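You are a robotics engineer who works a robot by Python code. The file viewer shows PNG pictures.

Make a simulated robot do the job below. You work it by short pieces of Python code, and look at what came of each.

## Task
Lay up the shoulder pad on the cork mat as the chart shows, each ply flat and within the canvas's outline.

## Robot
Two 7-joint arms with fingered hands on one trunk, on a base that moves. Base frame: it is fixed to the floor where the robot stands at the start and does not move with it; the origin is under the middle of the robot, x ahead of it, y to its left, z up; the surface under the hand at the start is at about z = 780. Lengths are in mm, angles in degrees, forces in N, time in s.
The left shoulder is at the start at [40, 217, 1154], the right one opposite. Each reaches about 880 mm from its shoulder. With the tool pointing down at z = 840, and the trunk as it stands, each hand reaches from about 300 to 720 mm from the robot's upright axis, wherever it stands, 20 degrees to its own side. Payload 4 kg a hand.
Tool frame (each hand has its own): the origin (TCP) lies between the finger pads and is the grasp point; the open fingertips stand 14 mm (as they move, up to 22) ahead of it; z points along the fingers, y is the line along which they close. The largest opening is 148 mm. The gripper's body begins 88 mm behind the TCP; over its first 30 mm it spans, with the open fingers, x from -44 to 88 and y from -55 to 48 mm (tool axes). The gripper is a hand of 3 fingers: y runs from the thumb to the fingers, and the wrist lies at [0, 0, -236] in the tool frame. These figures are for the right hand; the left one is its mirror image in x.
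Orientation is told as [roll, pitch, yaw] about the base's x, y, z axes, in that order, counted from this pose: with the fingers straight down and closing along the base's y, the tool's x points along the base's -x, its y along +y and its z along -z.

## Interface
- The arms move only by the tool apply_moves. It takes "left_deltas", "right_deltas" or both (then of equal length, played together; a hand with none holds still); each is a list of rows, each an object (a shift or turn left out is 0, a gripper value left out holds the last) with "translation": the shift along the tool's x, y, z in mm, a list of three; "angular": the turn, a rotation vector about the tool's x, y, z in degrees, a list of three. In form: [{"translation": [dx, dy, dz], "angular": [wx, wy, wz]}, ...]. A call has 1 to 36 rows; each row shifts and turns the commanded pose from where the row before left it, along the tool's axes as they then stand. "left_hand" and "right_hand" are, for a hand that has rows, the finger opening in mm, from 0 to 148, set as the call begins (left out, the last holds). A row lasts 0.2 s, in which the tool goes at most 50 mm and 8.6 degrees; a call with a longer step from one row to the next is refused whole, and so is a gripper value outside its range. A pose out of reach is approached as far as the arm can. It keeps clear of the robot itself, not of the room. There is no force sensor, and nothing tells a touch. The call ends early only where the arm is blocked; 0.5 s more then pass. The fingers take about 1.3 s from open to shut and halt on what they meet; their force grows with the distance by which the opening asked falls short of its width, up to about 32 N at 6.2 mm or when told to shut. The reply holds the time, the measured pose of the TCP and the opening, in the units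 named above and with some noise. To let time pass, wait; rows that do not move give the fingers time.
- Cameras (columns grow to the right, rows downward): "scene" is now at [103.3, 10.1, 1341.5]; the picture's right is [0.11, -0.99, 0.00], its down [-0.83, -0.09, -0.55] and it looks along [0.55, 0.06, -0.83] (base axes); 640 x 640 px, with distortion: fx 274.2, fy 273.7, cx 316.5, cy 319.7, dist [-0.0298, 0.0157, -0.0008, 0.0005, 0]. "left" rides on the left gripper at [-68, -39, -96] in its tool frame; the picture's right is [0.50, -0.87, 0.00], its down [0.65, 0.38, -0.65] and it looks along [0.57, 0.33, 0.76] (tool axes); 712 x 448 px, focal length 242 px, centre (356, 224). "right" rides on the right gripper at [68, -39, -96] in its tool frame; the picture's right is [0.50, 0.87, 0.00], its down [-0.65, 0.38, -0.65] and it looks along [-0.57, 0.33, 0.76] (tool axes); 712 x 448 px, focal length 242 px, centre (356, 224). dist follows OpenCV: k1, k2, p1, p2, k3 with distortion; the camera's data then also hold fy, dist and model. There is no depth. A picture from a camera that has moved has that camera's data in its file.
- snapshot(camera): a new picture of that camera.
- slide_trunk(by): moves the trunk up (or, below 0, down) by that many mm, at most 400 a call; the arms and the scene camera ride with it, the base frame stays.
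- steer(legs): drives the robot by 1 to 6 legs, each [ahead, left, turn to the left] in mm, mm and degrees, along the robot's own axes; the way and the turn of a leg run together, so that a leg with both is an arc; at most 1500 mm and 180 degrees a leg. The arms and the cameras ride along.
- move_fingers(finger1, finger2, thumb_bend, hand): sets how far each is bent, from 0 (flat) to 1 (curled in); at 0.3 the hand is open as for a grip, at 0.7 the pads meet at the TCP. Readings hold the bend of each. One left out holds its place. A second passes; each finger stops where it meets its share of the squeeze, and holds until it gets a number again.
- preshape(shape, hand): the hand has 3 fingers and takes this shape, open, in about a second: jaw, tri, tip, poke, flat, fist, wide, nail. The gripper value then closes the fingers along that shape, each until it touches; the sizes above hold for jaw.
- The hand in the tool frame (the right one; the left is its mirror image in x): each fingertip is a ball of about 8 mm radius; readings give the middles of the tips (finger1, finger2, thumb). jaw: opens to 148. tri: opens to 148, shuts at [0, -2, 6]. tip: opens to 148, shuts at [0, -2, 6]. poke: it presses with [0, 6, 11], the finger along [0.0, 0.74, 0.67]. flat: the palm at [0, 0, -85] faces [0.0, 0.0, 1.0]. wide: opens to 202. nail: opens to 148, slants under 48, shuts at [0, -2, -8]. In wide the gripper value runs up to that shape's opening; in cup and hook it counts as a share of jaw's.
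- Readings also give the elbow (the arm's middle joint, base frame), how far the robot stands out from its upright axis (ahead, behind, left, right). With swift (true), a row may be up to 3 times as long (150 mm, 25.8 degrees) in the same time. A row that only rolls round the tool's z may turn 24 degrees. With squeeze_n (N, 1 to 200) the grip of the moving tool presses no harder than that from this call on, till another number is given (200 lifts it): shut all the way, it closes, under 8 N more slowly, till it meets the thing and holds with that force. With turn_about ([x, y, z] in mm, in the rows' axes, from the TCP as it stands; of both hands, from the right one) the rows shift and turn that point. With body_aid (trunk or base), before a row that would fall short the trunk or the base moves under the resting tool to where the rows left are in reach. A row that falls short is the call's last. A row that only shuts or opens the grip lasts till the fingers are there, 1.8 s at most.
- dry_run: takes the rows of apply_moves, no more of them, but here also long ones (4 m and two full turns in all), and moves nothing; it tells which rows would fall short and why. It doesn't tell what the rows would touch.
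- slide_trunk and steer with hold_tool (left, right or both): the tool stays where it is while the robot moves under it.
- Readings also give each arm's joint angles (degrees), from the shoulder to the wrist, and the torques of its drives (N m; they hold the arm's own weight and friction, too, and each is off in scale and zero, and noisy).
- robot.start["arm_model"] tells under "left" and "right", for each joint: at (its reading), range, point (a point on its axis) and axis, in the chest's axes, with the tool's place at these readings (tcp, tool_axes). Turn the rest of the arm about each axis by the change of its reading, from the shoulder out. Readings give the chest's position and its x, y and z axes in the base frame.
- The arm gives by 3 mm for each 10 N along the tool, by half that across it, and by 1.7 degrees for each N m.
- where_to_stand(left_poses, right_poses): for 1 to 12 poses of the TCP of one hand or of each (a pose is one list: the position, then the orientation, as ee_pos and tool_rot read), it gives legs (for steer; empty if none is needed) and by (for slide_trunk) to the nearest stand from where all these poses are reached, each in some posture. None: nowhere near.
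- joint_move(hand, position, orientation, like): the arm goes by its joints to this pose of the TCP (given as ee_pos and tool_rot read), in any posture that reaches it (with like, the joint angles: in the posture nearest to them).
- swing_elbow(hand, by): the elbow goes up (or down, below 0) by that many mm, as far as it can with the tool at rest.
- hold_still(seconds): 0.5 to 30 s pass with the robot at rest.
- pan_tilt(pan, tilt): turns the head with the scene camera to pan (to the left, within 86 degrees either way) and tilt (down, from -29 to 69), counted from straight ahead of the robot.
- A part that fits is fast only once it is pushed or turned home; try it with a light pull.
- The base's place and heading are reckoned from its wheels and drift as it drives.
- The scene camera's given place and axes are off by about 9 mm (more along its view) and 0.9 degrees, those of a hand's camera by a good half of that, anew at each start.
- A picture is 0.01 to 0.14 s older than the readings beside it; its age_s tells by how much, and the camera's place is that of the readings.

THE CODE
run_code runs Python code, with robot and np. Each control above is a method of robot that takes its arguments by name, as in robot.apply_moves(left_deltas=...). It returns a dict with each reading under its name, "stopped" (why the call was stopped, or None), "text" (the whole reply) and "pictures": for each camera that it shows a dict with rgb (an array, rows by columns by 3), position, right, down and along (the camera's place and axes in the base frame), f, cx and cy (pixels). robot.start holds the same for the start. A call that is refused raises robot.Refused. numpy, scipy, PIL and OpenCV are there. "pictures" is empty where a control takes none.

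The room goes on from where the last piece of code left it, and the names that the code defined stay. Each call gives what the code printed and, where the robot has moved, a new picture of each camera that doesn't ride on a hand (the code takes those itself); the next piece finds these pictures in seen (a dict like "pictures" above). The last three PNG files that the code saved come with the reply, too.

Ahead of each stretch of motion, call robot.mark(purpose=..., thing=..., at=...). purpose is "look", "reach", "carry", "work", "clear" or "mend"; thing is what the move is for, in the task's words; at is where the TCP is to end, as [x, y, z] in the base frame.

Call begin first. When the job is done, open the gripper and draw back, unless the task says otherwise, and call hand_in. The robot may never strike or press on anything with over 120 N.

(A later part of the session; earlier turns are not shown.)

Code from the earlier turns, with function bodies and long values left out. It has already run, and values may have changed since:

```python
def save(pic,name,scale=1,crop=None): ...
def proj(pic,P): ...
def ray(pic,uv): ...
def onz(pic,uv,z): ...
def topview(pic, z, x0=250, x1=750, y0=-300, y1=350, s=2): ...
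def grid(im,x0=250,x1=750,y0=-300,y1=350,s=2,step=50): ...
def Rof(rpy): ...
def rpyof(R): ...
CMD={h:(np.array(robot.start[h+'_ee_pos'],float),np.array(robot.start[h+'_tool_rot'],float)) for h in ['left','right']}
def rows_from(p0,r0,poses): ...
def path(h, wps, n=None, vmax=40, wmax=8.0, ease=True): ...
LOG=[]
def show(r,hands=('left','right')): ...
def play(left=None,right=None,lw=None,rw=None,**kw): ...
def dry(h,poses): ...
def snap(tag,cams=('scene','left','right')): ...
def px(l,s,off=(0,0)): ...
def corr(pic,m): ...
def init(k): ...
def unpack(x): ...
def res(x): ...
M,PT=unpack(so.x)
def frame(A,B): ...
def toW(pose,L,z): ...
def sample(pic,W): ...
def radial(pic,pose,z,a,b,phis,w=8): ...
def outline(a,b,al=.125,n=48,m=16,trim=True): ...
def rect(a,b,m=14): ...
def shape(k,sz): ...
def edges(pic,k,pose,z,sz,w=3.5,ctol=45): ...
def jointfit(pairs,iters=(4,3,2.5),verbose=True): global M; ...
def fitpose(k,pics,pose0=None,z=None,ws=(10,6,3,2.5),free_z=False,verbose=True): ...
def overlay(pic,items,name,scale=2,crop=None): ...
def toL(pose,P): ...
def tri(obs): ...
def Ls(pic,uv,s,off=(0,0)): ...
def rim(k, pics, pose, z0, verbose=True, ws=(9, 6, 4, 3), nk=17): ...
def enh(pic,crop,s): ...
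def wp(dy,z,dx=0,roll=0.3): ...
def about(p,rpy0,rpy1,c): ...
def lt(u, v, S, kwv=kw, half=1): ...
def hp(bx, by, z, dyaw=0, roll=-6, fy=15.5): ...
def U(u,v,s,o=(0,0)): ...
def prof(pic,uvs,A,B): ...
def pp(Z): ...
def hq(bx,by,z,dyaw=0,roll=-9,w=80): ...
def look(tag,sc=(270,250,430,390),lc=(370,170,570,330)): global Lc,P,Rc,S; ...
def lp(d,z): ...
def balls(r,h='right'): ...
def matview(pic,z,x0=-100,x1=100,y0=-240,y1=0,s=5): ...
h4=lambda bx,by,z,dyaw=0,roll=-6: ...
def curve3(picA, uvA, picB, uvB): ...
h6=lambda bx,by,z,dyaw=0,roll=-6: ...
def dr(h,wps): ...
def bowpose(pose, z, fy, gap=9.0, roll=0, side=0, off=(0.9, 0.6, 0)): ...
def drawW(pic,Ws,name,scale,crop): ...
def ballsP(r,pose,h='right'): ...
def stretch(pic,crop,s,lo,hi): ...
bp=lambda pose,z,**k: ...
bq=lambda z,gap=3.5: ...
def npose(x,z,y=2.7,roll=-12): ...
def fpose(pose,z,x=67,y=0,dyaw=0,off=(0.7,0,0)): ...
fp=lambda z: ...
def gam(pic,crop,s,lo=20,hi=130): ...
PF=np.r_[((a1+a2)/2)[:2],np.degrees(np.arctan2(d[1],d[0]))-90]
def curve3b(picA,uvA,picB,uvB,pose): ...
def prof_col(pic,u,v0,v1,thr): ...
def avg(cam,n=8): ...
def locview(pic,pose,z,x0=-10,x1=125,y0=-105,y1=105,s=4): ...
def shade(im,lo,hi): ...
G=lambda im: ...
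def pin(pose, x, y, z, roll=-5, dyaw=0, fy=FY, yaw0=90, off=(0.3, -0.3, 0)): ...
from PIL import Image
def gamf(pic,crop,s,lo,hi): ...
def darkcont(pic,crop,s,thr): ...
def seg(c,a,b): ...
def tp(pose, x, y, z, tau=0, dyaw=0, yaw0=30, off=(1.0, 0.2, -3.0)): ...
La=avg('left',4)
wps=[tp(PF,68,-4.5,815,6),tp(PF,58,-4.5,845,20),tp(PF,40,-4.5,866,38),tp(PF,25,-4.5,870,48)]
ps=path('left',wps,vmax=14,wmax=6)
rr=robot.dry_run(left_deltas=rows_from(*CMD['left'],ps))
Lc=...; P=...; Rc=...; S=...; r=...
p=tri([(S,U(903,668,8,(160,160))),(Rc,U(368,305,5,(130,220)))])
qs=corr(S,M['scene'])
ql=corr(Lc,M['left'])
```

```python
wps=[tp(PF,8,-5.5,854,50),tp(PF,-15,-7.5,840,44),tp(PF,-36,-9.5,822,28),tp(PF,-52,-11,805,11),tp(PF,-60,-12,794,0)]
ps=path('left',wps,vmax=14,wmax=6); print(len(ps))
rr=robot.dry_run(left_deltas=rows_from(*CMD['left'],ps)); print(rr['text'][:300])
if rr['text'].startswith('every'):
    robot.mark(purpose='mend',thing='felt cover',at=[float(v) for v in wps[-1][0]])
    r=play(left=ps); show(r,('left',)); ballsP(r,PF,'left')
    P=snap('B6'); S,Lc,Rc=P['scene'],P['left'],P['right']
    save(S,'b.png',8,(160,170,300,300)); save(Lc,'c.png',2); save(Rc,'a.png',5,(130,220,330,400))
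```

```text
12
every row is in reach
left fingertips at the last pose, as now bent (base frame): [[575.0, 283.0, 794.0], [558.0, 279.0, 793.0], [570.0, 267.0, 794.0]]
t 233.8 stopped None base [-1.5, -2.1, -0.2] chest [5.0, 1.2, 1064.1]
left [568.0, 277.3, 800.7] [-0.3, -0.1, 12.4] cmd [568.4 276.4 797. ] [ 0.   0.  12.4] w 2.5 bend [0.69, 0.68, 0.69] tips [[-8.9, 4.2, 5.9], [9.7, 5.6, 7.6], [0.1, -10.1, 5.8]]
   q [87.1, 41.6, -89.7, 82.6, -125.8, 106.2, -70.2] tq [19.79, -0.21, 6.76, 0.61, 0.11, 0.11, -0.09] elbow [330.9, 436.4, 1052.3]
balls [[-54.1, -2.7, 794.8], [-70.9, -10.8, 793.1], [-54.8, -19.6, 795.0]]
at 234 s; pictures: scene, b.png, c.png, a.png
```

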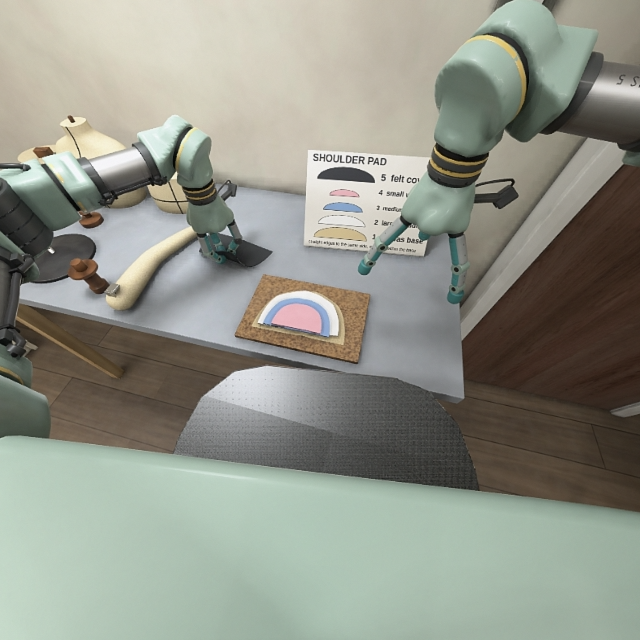

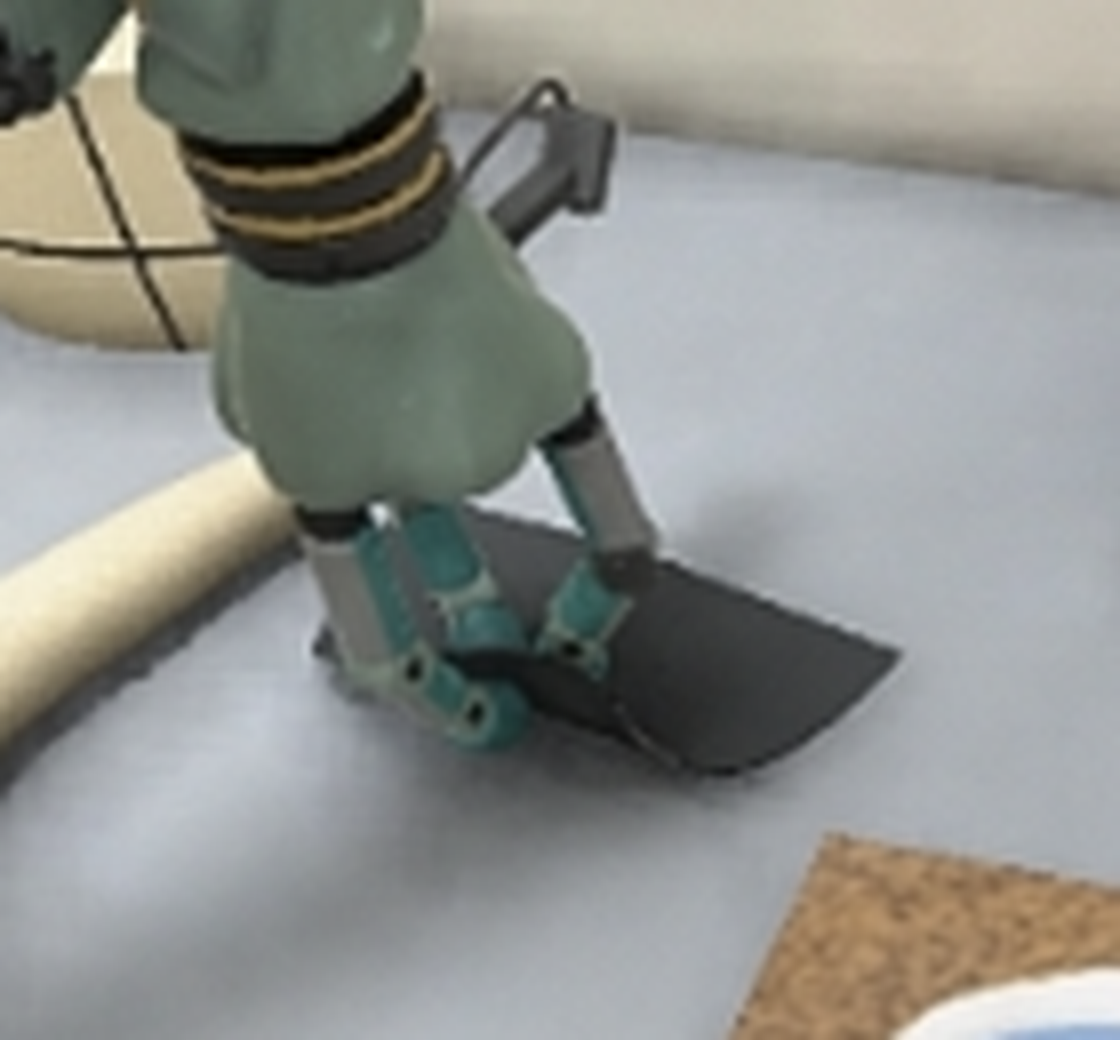

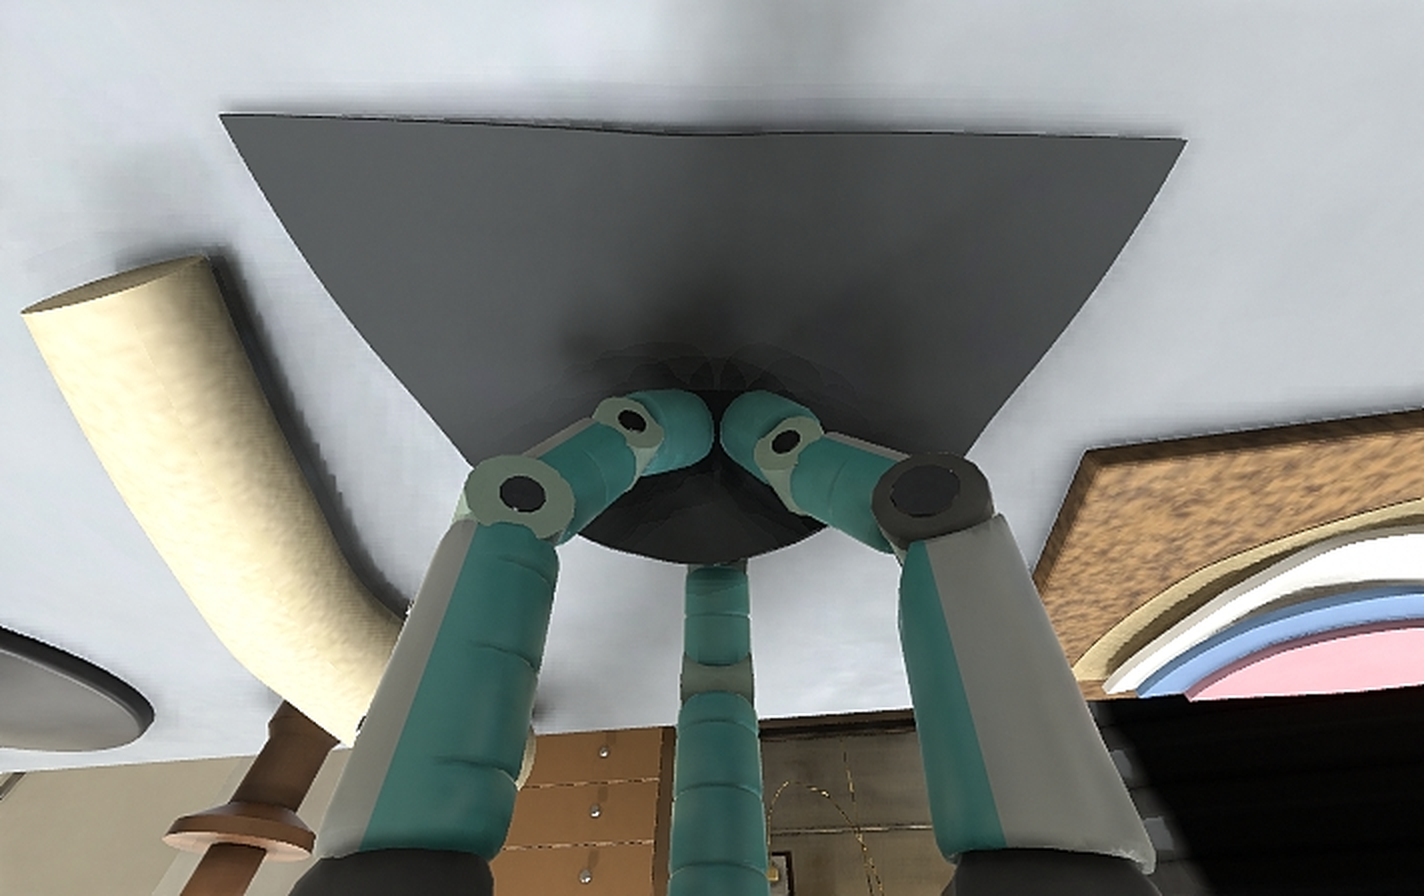

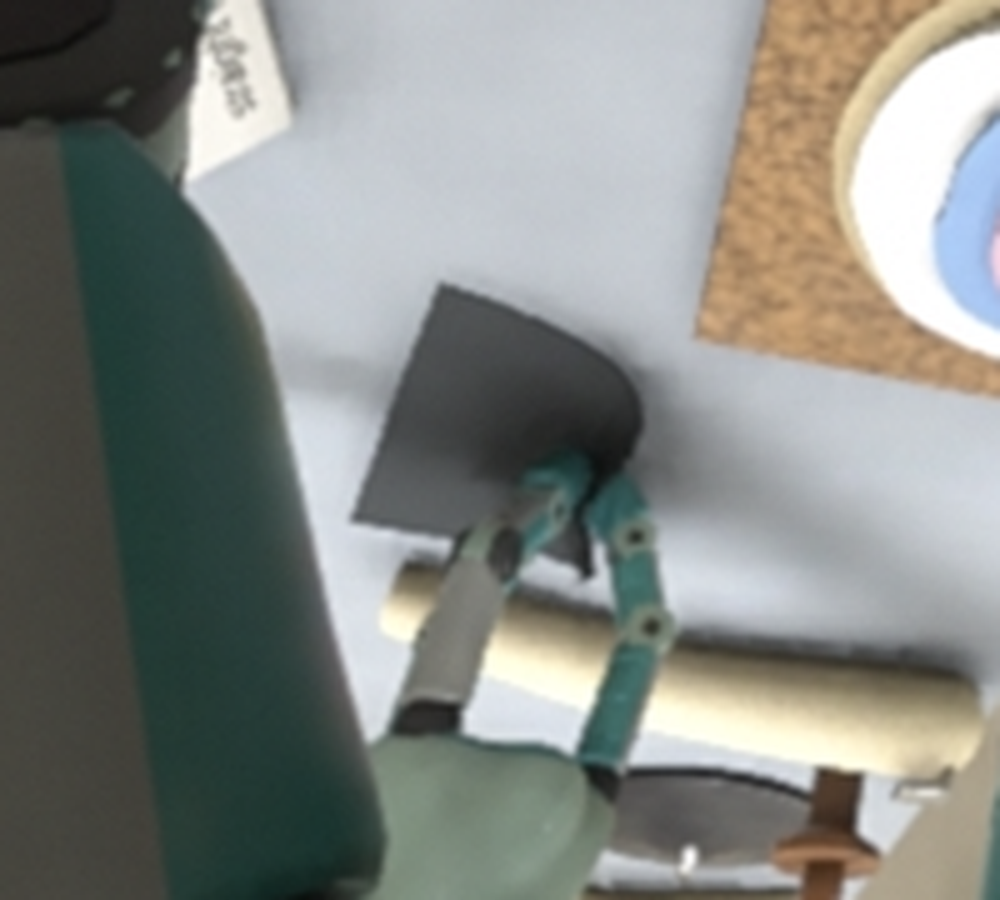

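```python
oS=(160,170); oR=(130,220)
p=tri([(S,U(904,652,8,oS)),(Rc,U(441,283,5,oR)),(Lc,U(1187,141,2))]); print('cornerR',toL(PF,p).round(1),p.round(1))
p=tri([(Rc,U(352,521,5,oR)),(Lc,U(219,115,2))]); print('cornerL',toL(PF,p).round(1),p.round(1))
p=tri([(S,U(447,655,8,oS)),(Lc,U(715,563,2))]); print('apex',toL(PF,p).round(1),p.round(1))
Ra=avg('right',8); Image.fromarray(gamf(Ra,(190,270,280,350),12,20,170)).save('a.png')
Sa=avg('scene',10); Image.fromarray(gamf(Sa,(190,220,280,280),12,20,140)).save('b.png')
```

```text
cornerR [   8.4 -105.8] [604.2 166.1 783.7]
cornerL [13.1 86.4] [666.8 347.9 781.1]
apex [-79.1 -10.7] [549.6 283.2 821.4]
at 234 s; pictures: a.png, b.png
```

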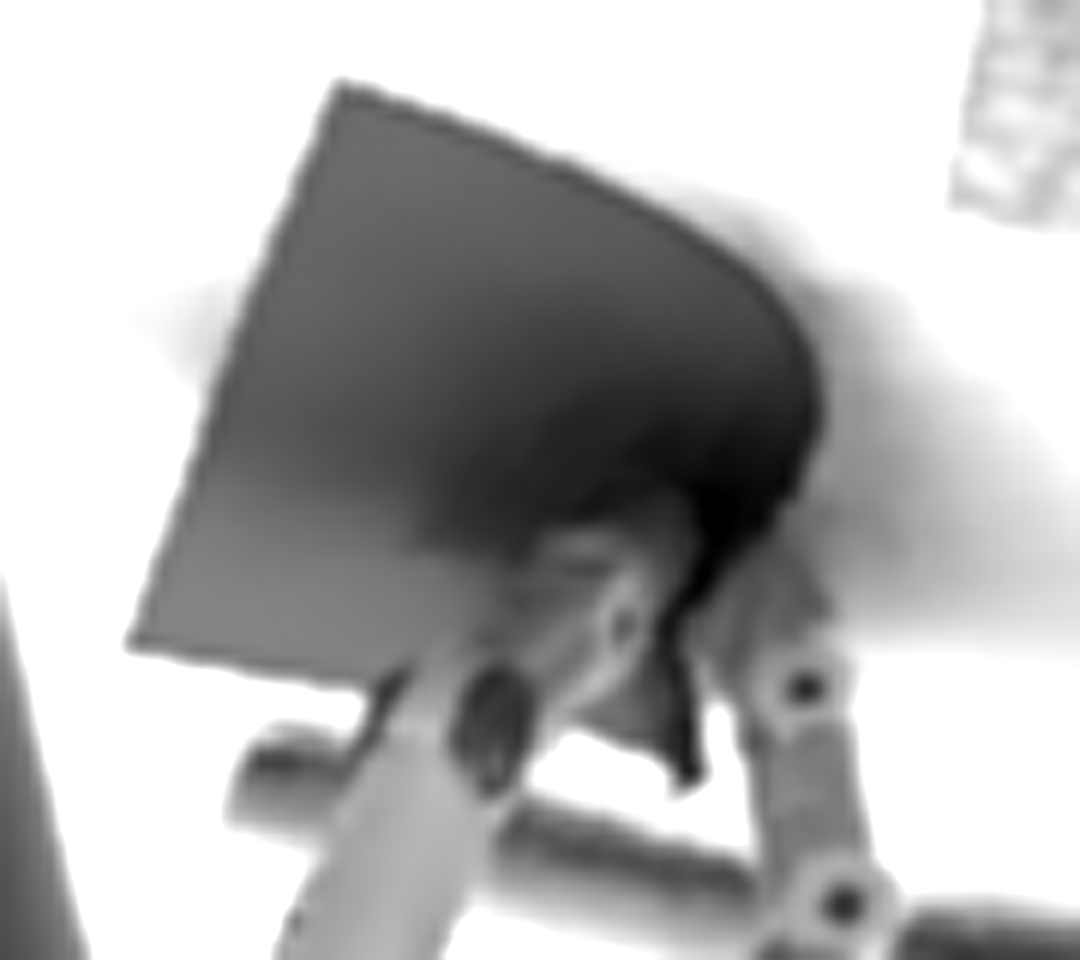

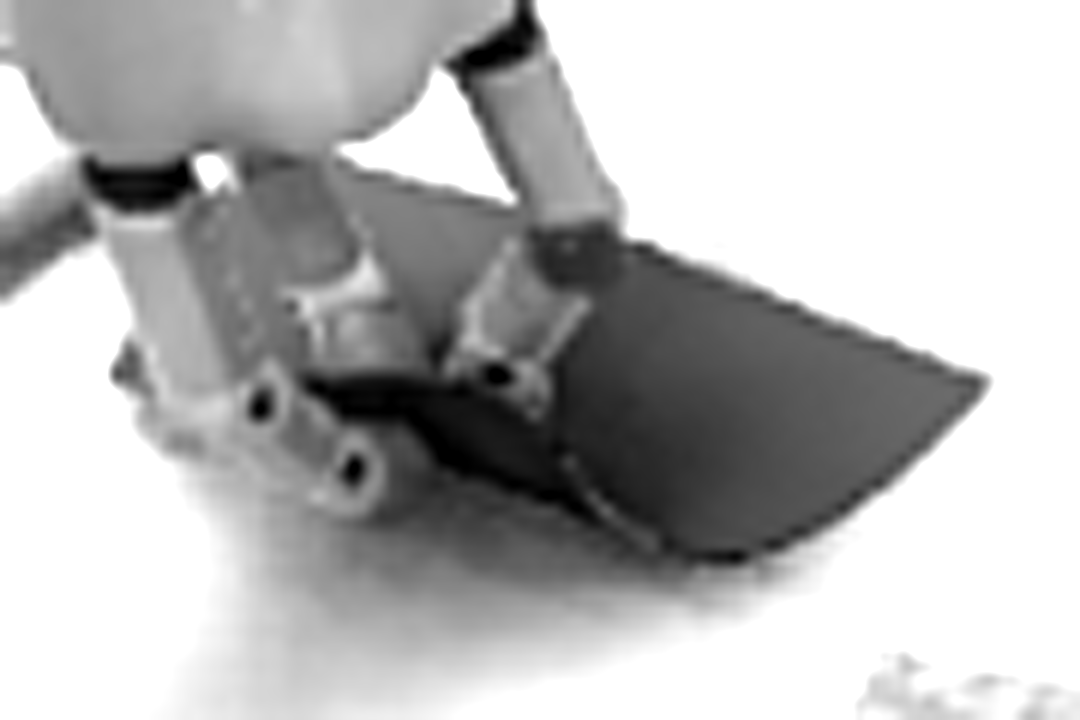

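```python
p=tri([(Ra,U(690,792,12,(190,270))),(Lc,U(715,563,2))]); print('apex R+L',toL(PF,p).round(1),p.round(1))
Wb=ballsP(LOG[-1],PF,'left')
qr=corr(Ra,M['right'])
print('balls in R',((proj(qr,Wb)-[190,270]+.5)*12-.5).round())
for x,z in [(-62,794),(-62,830),(-70,828),(-79,821)]:
    print(x,z,((proj(qr,toW(PF,[x,-11],z))-[190,270]+.5)*12-.5).round(), ((proj(corr(Lc,M['left']),toW(PF,[x,-11],z))+.5)*2-.5).round(), ((proj(corr(Sa,M['scene']),toW(PF,[x,-11],z))-[190,220]+.5)*12-.5).round())
for tau,x in ((-25,-62),(-30,-66),(-35,-75),(-40,-85)):
    print(tau); dr('left',[tp(PF,x,-12,793,tau)])
```

```text
apex R+L [-75.4 -11.7] [552.8 281.1 824.2]
balls [[-54.1, -2.7, 794.8], [-70.9, -10.8, 793.1], [-54.8, -19.6, 795.0]]
balls in R [[602. 596.]
 [723. 589.]
 [630. 551.]]
-62 794 [665. 580.] [711. 448.] [411. 435.]
-62 830 [584. 805.] [710. 552.] [359. 296.]
-70 828 [643. 803.] [711. 567.] [338. 330.]
-79 821 [717. 771.] [711. 565.] [322. 387.]
-25
5 every row is in reach | left fingertips at the last pose, as now bent (base frame): [[573.0, 284.0, 791.0], [556.0, 280.0, 796.0], [567.0, 267.0, 791.0]]
-30
5 every row is in reach | left fingertips at the last pose, as now bent (base frame): [[569.0, 285.0, 791.0], [553.0, 281.0, 797.0], [563.0, 269.0, 791.0]]
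-35
6 every row is in reach | left fingertips at the last pose, as now bent (base frame): [[560.0, 288.0, 790.0], [545.0, 283.0, 798.0], [555.0, 271.0, 790.0]]
-40
7 every row is in reach | left fingertips at the last pose, as now bent (base frame): [[550.0, 291.0, 790.0], [536.0, 286.0, 799.0], [545.0, 275.0, 790.0]]
at 234 s; pictures: scene
```

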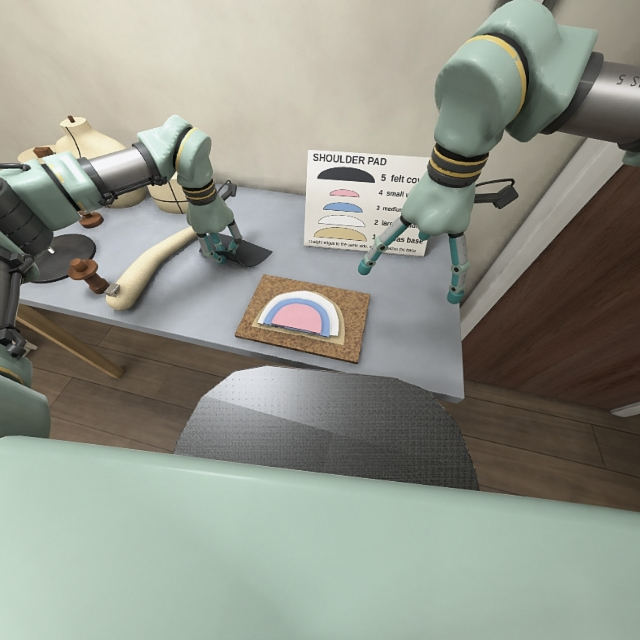

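```python
wps=[tp(PF,-58.5,-12,792.0,-10),tp(PF,-55.5,-12,792.4,-28)]
ps=path('left',wps,vmax=14,wmax=6); print(len(ps))
rr=robot.dry_run(left_deltas=rows_from(*CMD['left'],ps)); print(rr['text'][:300])
if rr['text'].startswith('every'):
    robot.mark(purpose='mend',thing='felt cover',at=[float(v) for v in wps[-1][0]])
    r=play(left=ps); show(r,('left',)); ballsP(r,PF,'left')
    P=snap('B7'); S,Lc,Rc=P['scene'],P['left'],P['right']
    save(S,'b.png',8,(160,170,300,300)); save(Lc,'c.png',2)
    Ra=avg('right',8); Image.fromarray(gamf(Ra,(190,270,280,350),12,20,170)).save('a.png')
```

```text
6
every row is in reach
left fingertips at the last pose, as now bent (base frame): [[579.0, 282.0, 790.0], [563.0, 278.0, 796.0], [573.0, 265.0, 790.0]]
t 235.5 stopped None base [-1.5, -2.1, -0.2] chest [5.4, -0.0, 1064.4]
left [579.2, 273.6, 797.7] [14.5, 23.8, 15.3] cmd [575.4 274.2 794.7] [14.9 24.  15.6] w 1.7 bend [0.69, 0.68, 0.69] tips [[-7.0, 4.9, 6.3], [9.5, 4.9, 6.0], [0.1, -10.1, 5.8]]
   q [90.1, 12.5, -115.8, 26.3, -119.6, 134.8, -116.6] tq [22.18, -0.23, 2.3, -1.66, -0.13, 0.13, -0.07] elbow [402.7, 271.9, 1053.3]
balls [[-47.7, -3.2, 790.4], [-60.2, -11.4, 797.3], [-46.3, -19.8, 790.3]]
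at 236 s; pictures: scene, b.png, c.png, a.png
```

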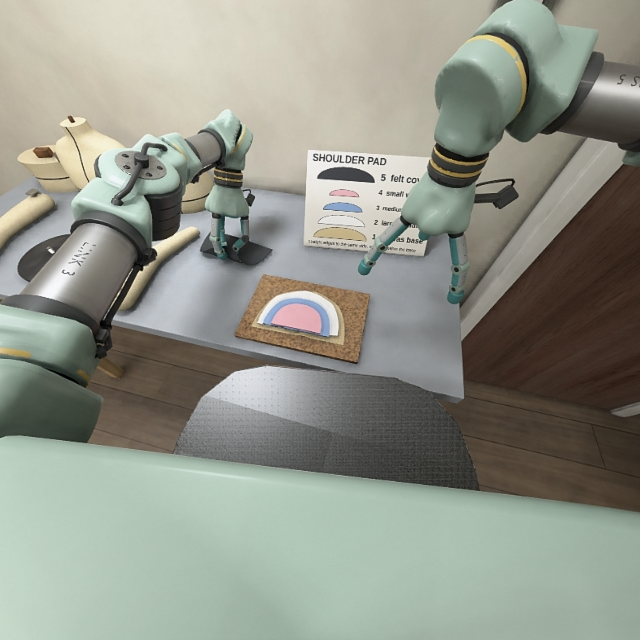

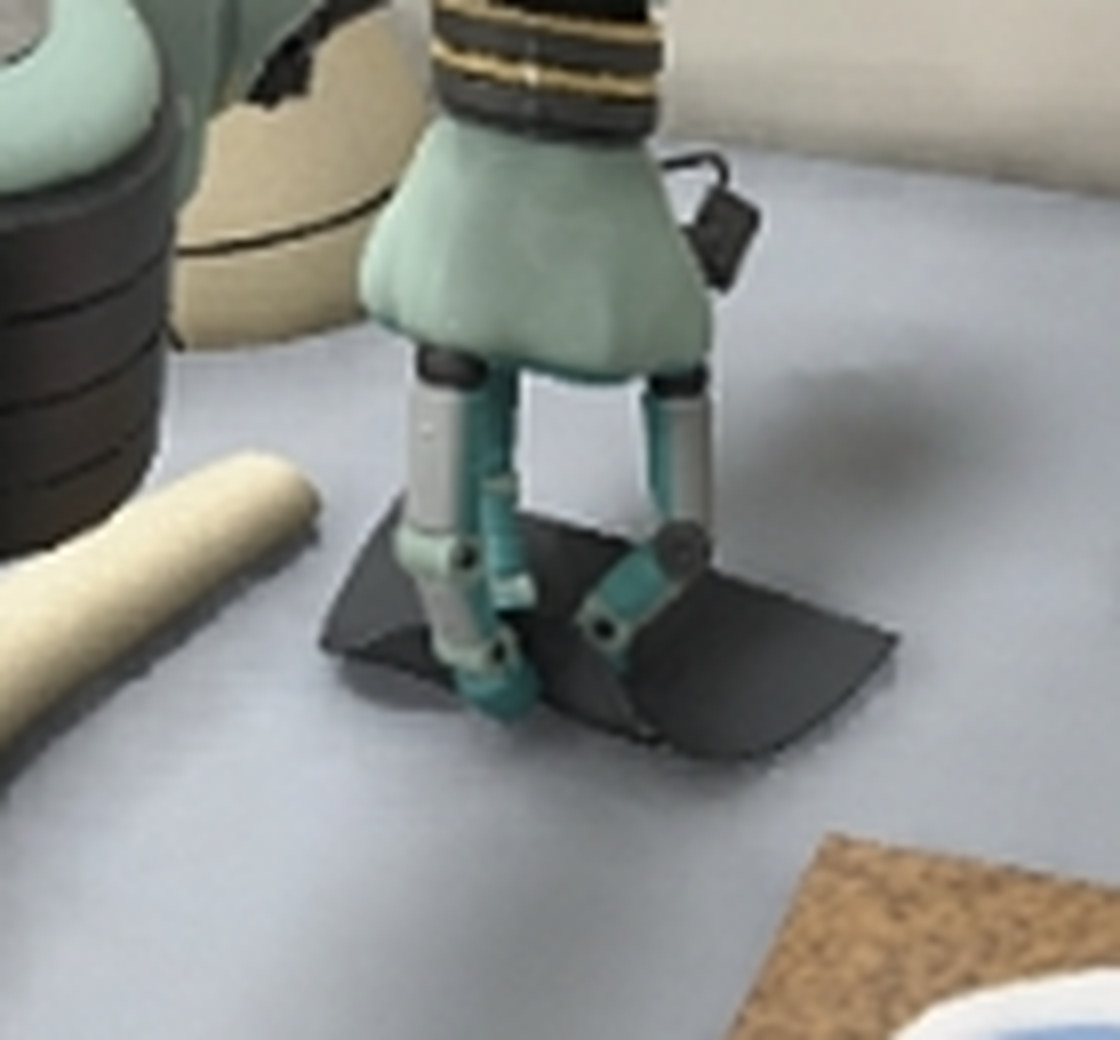

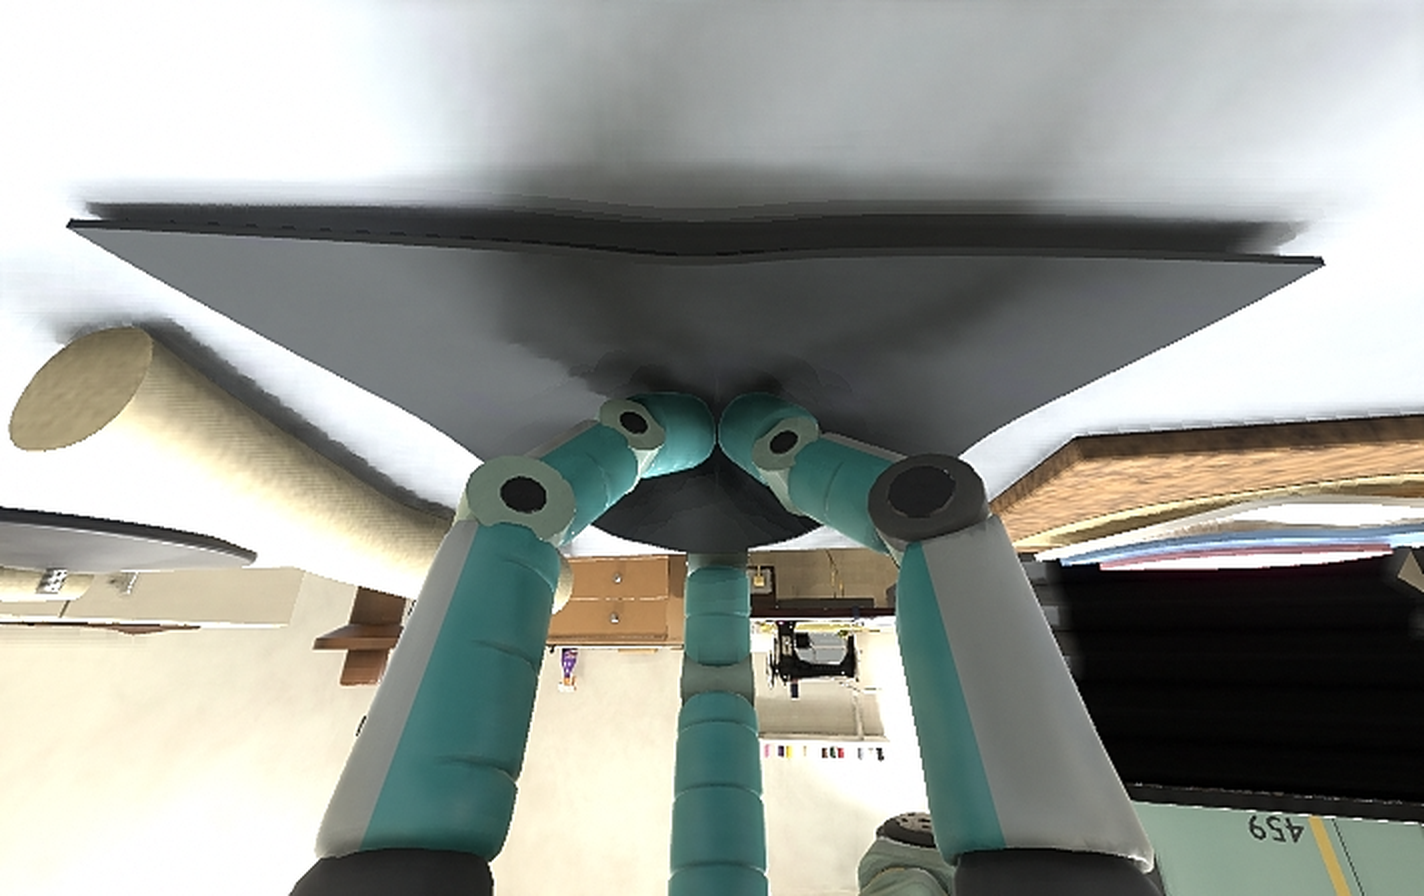

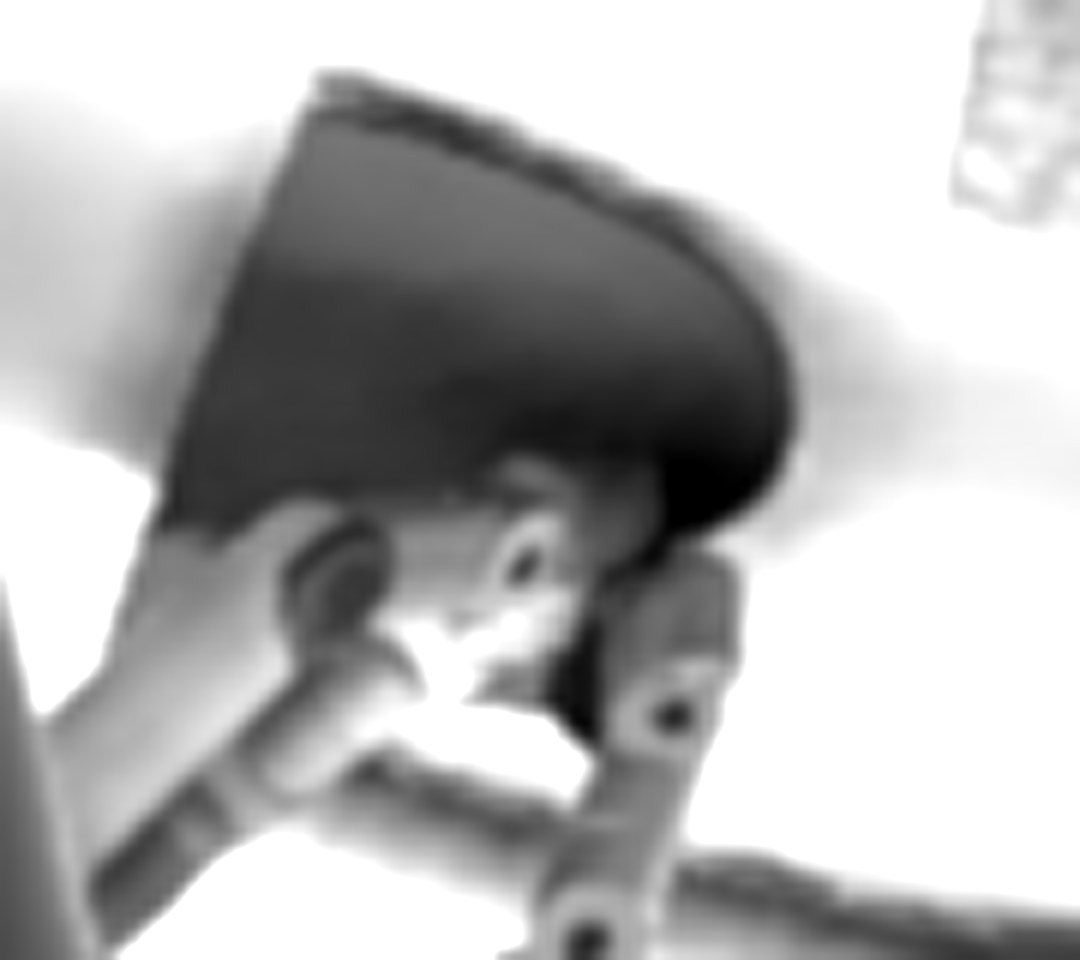

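```python
wps=[tp(PF,-56,-12,803,-19),tp(PF,-54,-13,830,-6),tp(PF,-54,-15,858,3),tp(PF,-62,-18,880,6)]
ps=path('left',wps,vmax=14,wmax=6); print(len(ps))
rr=robot.dry_run(left_deltas=rows_from(*CMD['left'],ps)); print(rr['text'][:300])
if rr['text'].startswith('every'):
    robot.mark(purpose='mend',thing='felt cover',at=[float(v) for v in wps[-1][0]])
    r=play(left=ps); show(r,('left',)); ballsP(r,PF,'left')
    P=snap('B8'); S,Lc,Rc=P['scene'],P['left'],P['right']
    save(S,'b.png',8,(150,160,290,290)); save(Lc,'c.png',2)
    Ra=avg('right',8); Image.fromarray(gamf(Ra,(190,270,280,370),10,20,170)).save('a.png')
```

```text
8
every row is in reach
left fingertips at the last pose, as now bent (base frame): [[570.0, 278.0, 880.0], [553.0, 274.0, 878.0], [566.0, 261.0, 880.0]]
t 238.0 stopped None base [-1.5, -2.1, -0.2] chest [5.7, 1.0, 1064.5]
left [563.8, 270.6, 885.7] [-3.0, -5.2, 12.5] cmd [564.1 271.5 883. ] [-3.  -5.2 12.5] w 2.6 bend [0.69, 0.68, 0.69] tips [[-7.0, 4.9, 6.3], [9.5, 4.9, 6.0], [0.1, -10.1, 5.8]]
   q [96.6, 44.8, -89.9, 89.7, -123.2, 108.6, -67.5] tq [18.55, -0.82, 7.39, 0.36, -0.09, -0.11, -0.02] elbow [317.9, 453.7, 1099.4]
balls [[-57.5, -10.7, 879.8], [-71.7, -19.0, 878.6], [-56.2, -27.3, 880.4]]
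at 238 s; pictures: scene, b.png, c.png, a.png
```

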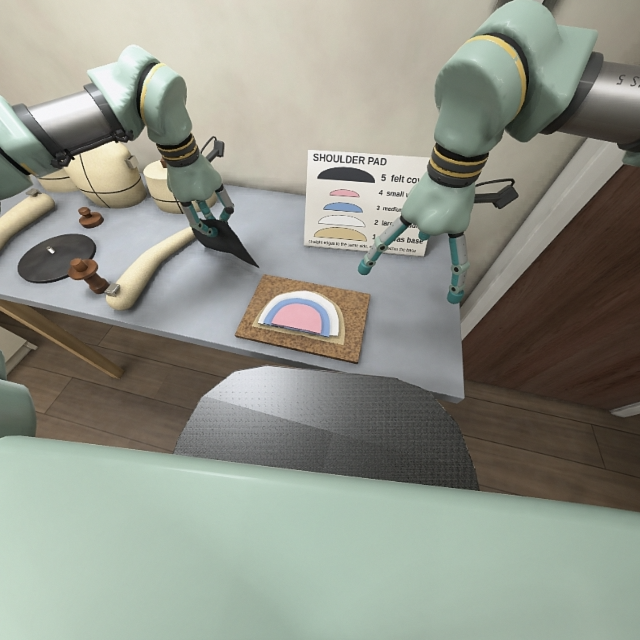

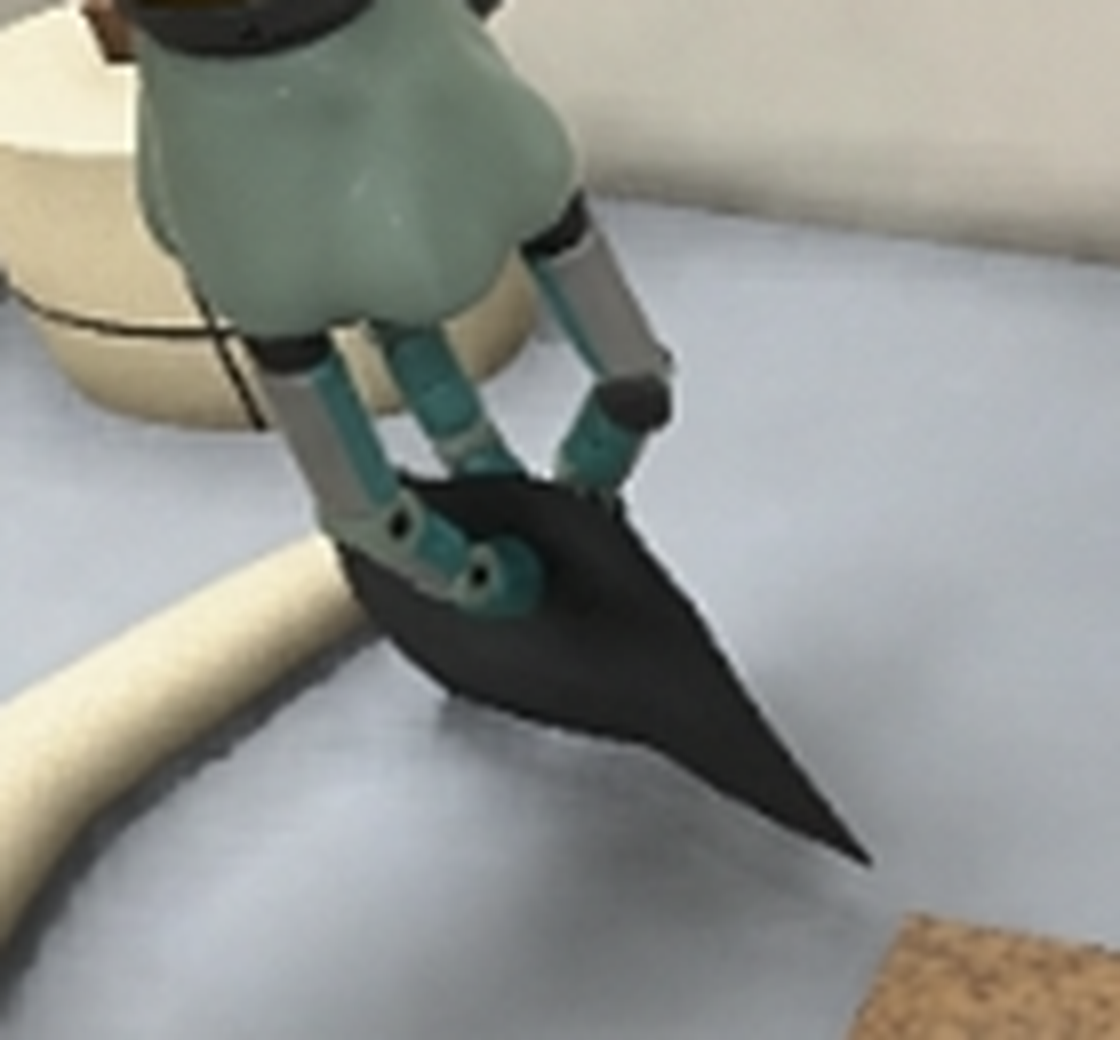

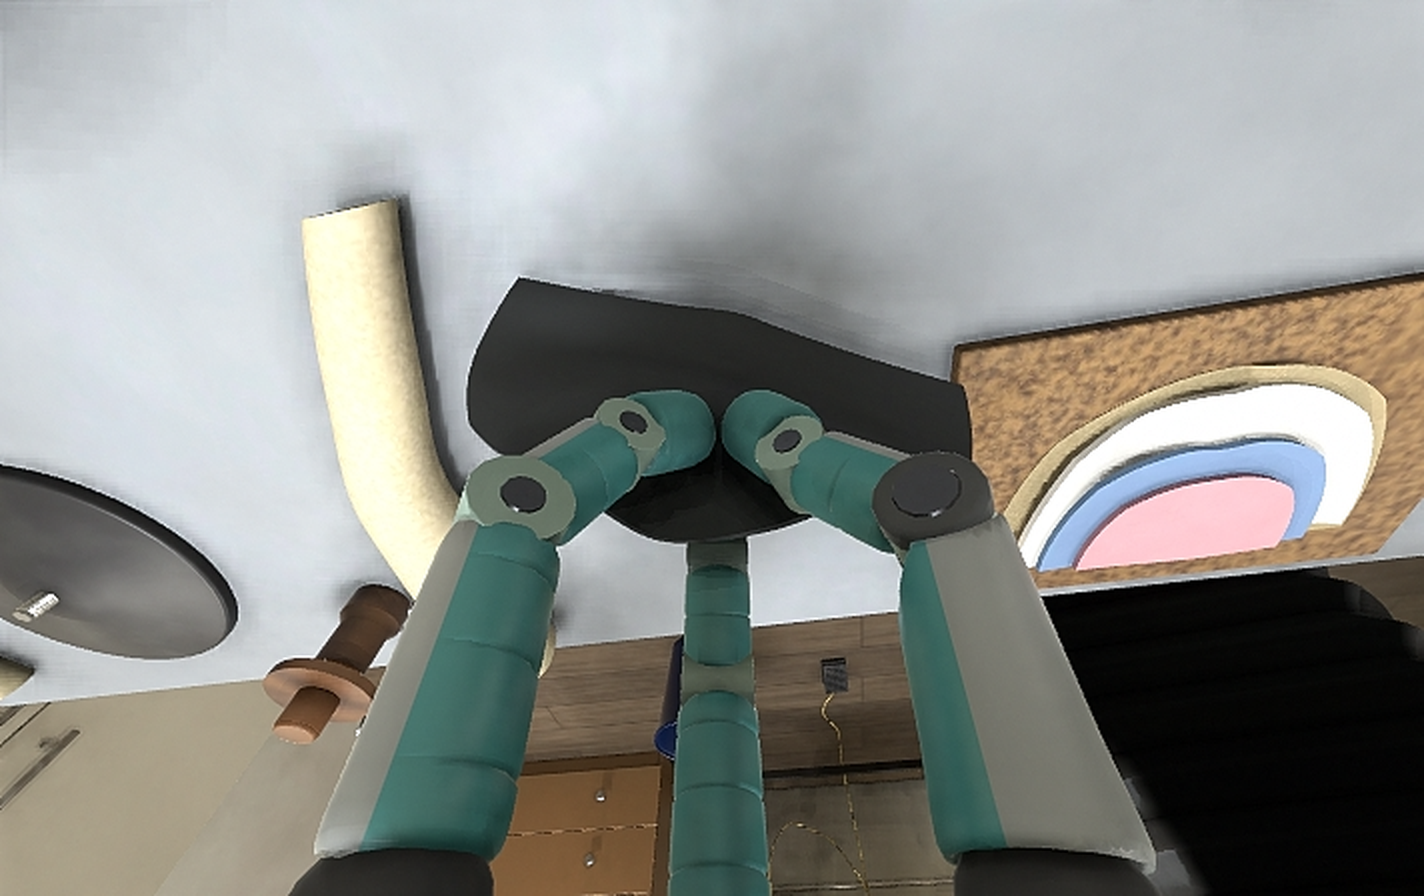

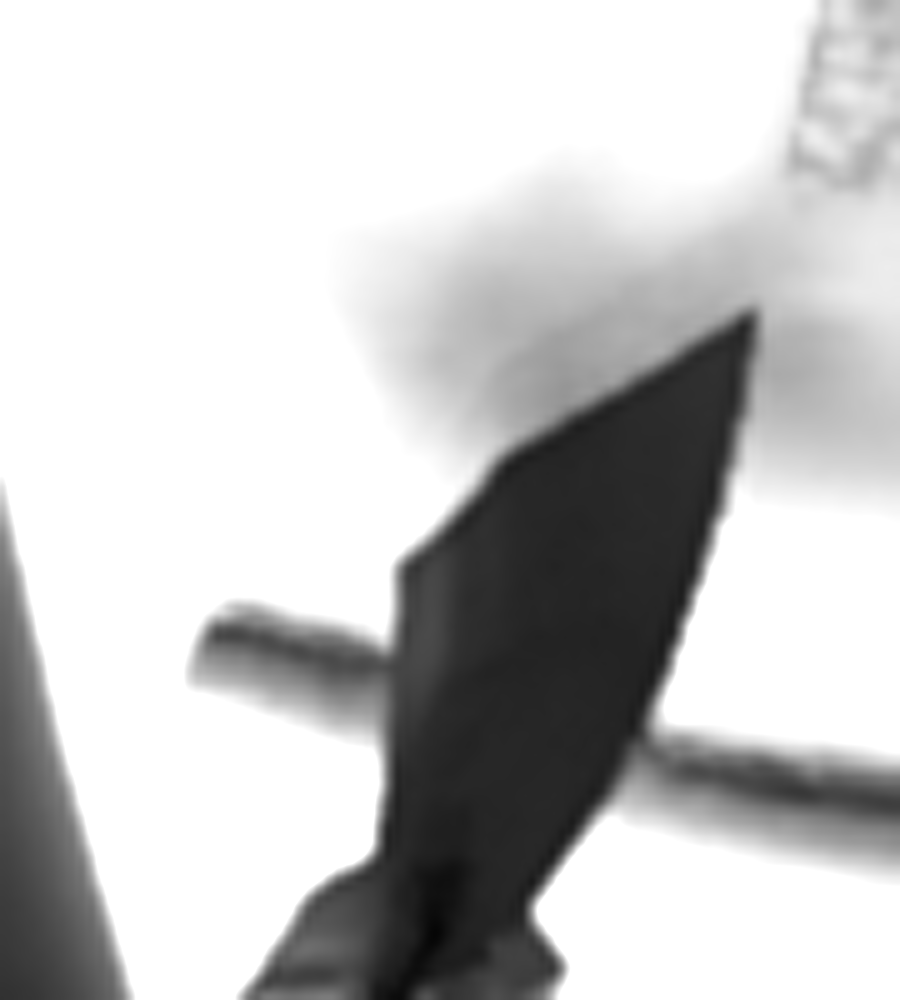

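```python
oS=(150,160); oR=(190,270)
def T3(name,obs):
    p=tri(obs); e=[np.round(np.linalg.norm(proj(corr(q,M[q['cam']]),p)-uv),1) for q,uv in obs]; print(name,np.r_[toL(PF,p),p[2]].round(1),p.round(1),e); return p
cR=T3('cornerR',[(S,U(874,866,8,oS)),(Ra,U(757,303,10,oR)),(Lc,U(964,386,2))])
cL_=T3('cornerL',[(S,U(450,695,8,oS)),(Ra,U(398,567,10,oR)),(Lc,U(519,277,2))])
cM=T3('mid',[(S,U(648,745,8,oS)),(Ra,U(503,459,10,oR)),(Lc,U(740,313,2))])
Image.fromarray(gamf(Ra,(190,290,280,410),9,15,120)).save('a.png')
La=avg('left',6); Image.fromarray(gamf(La,(220,125,500,290),4,10,80)).save('b.png')
Sa=avg('scene',10); Image.fromarray(gamf(Sa,(185,205,270,275),13,15,75)).save('c.png')
```

```text
cornerR [ -76.5 -119.8  810.6] [519.  178.5 810.6] [np.float64(0.2), np.float64(0.9), np.float64(2.4)]
cornerL [-42.5  62.8 782.5] [606.8 342.2 782.5] [np.float64(0.6), np.float64(0.5), np.float64(1.4)]
mid [-51.5 -27.  800.2] [571.  259.4 800.2] [np.float64(0.6), np.float64(0.4), np.float64(1.1)]
at 238 s; pictures: a.png, b.png, c.png
```

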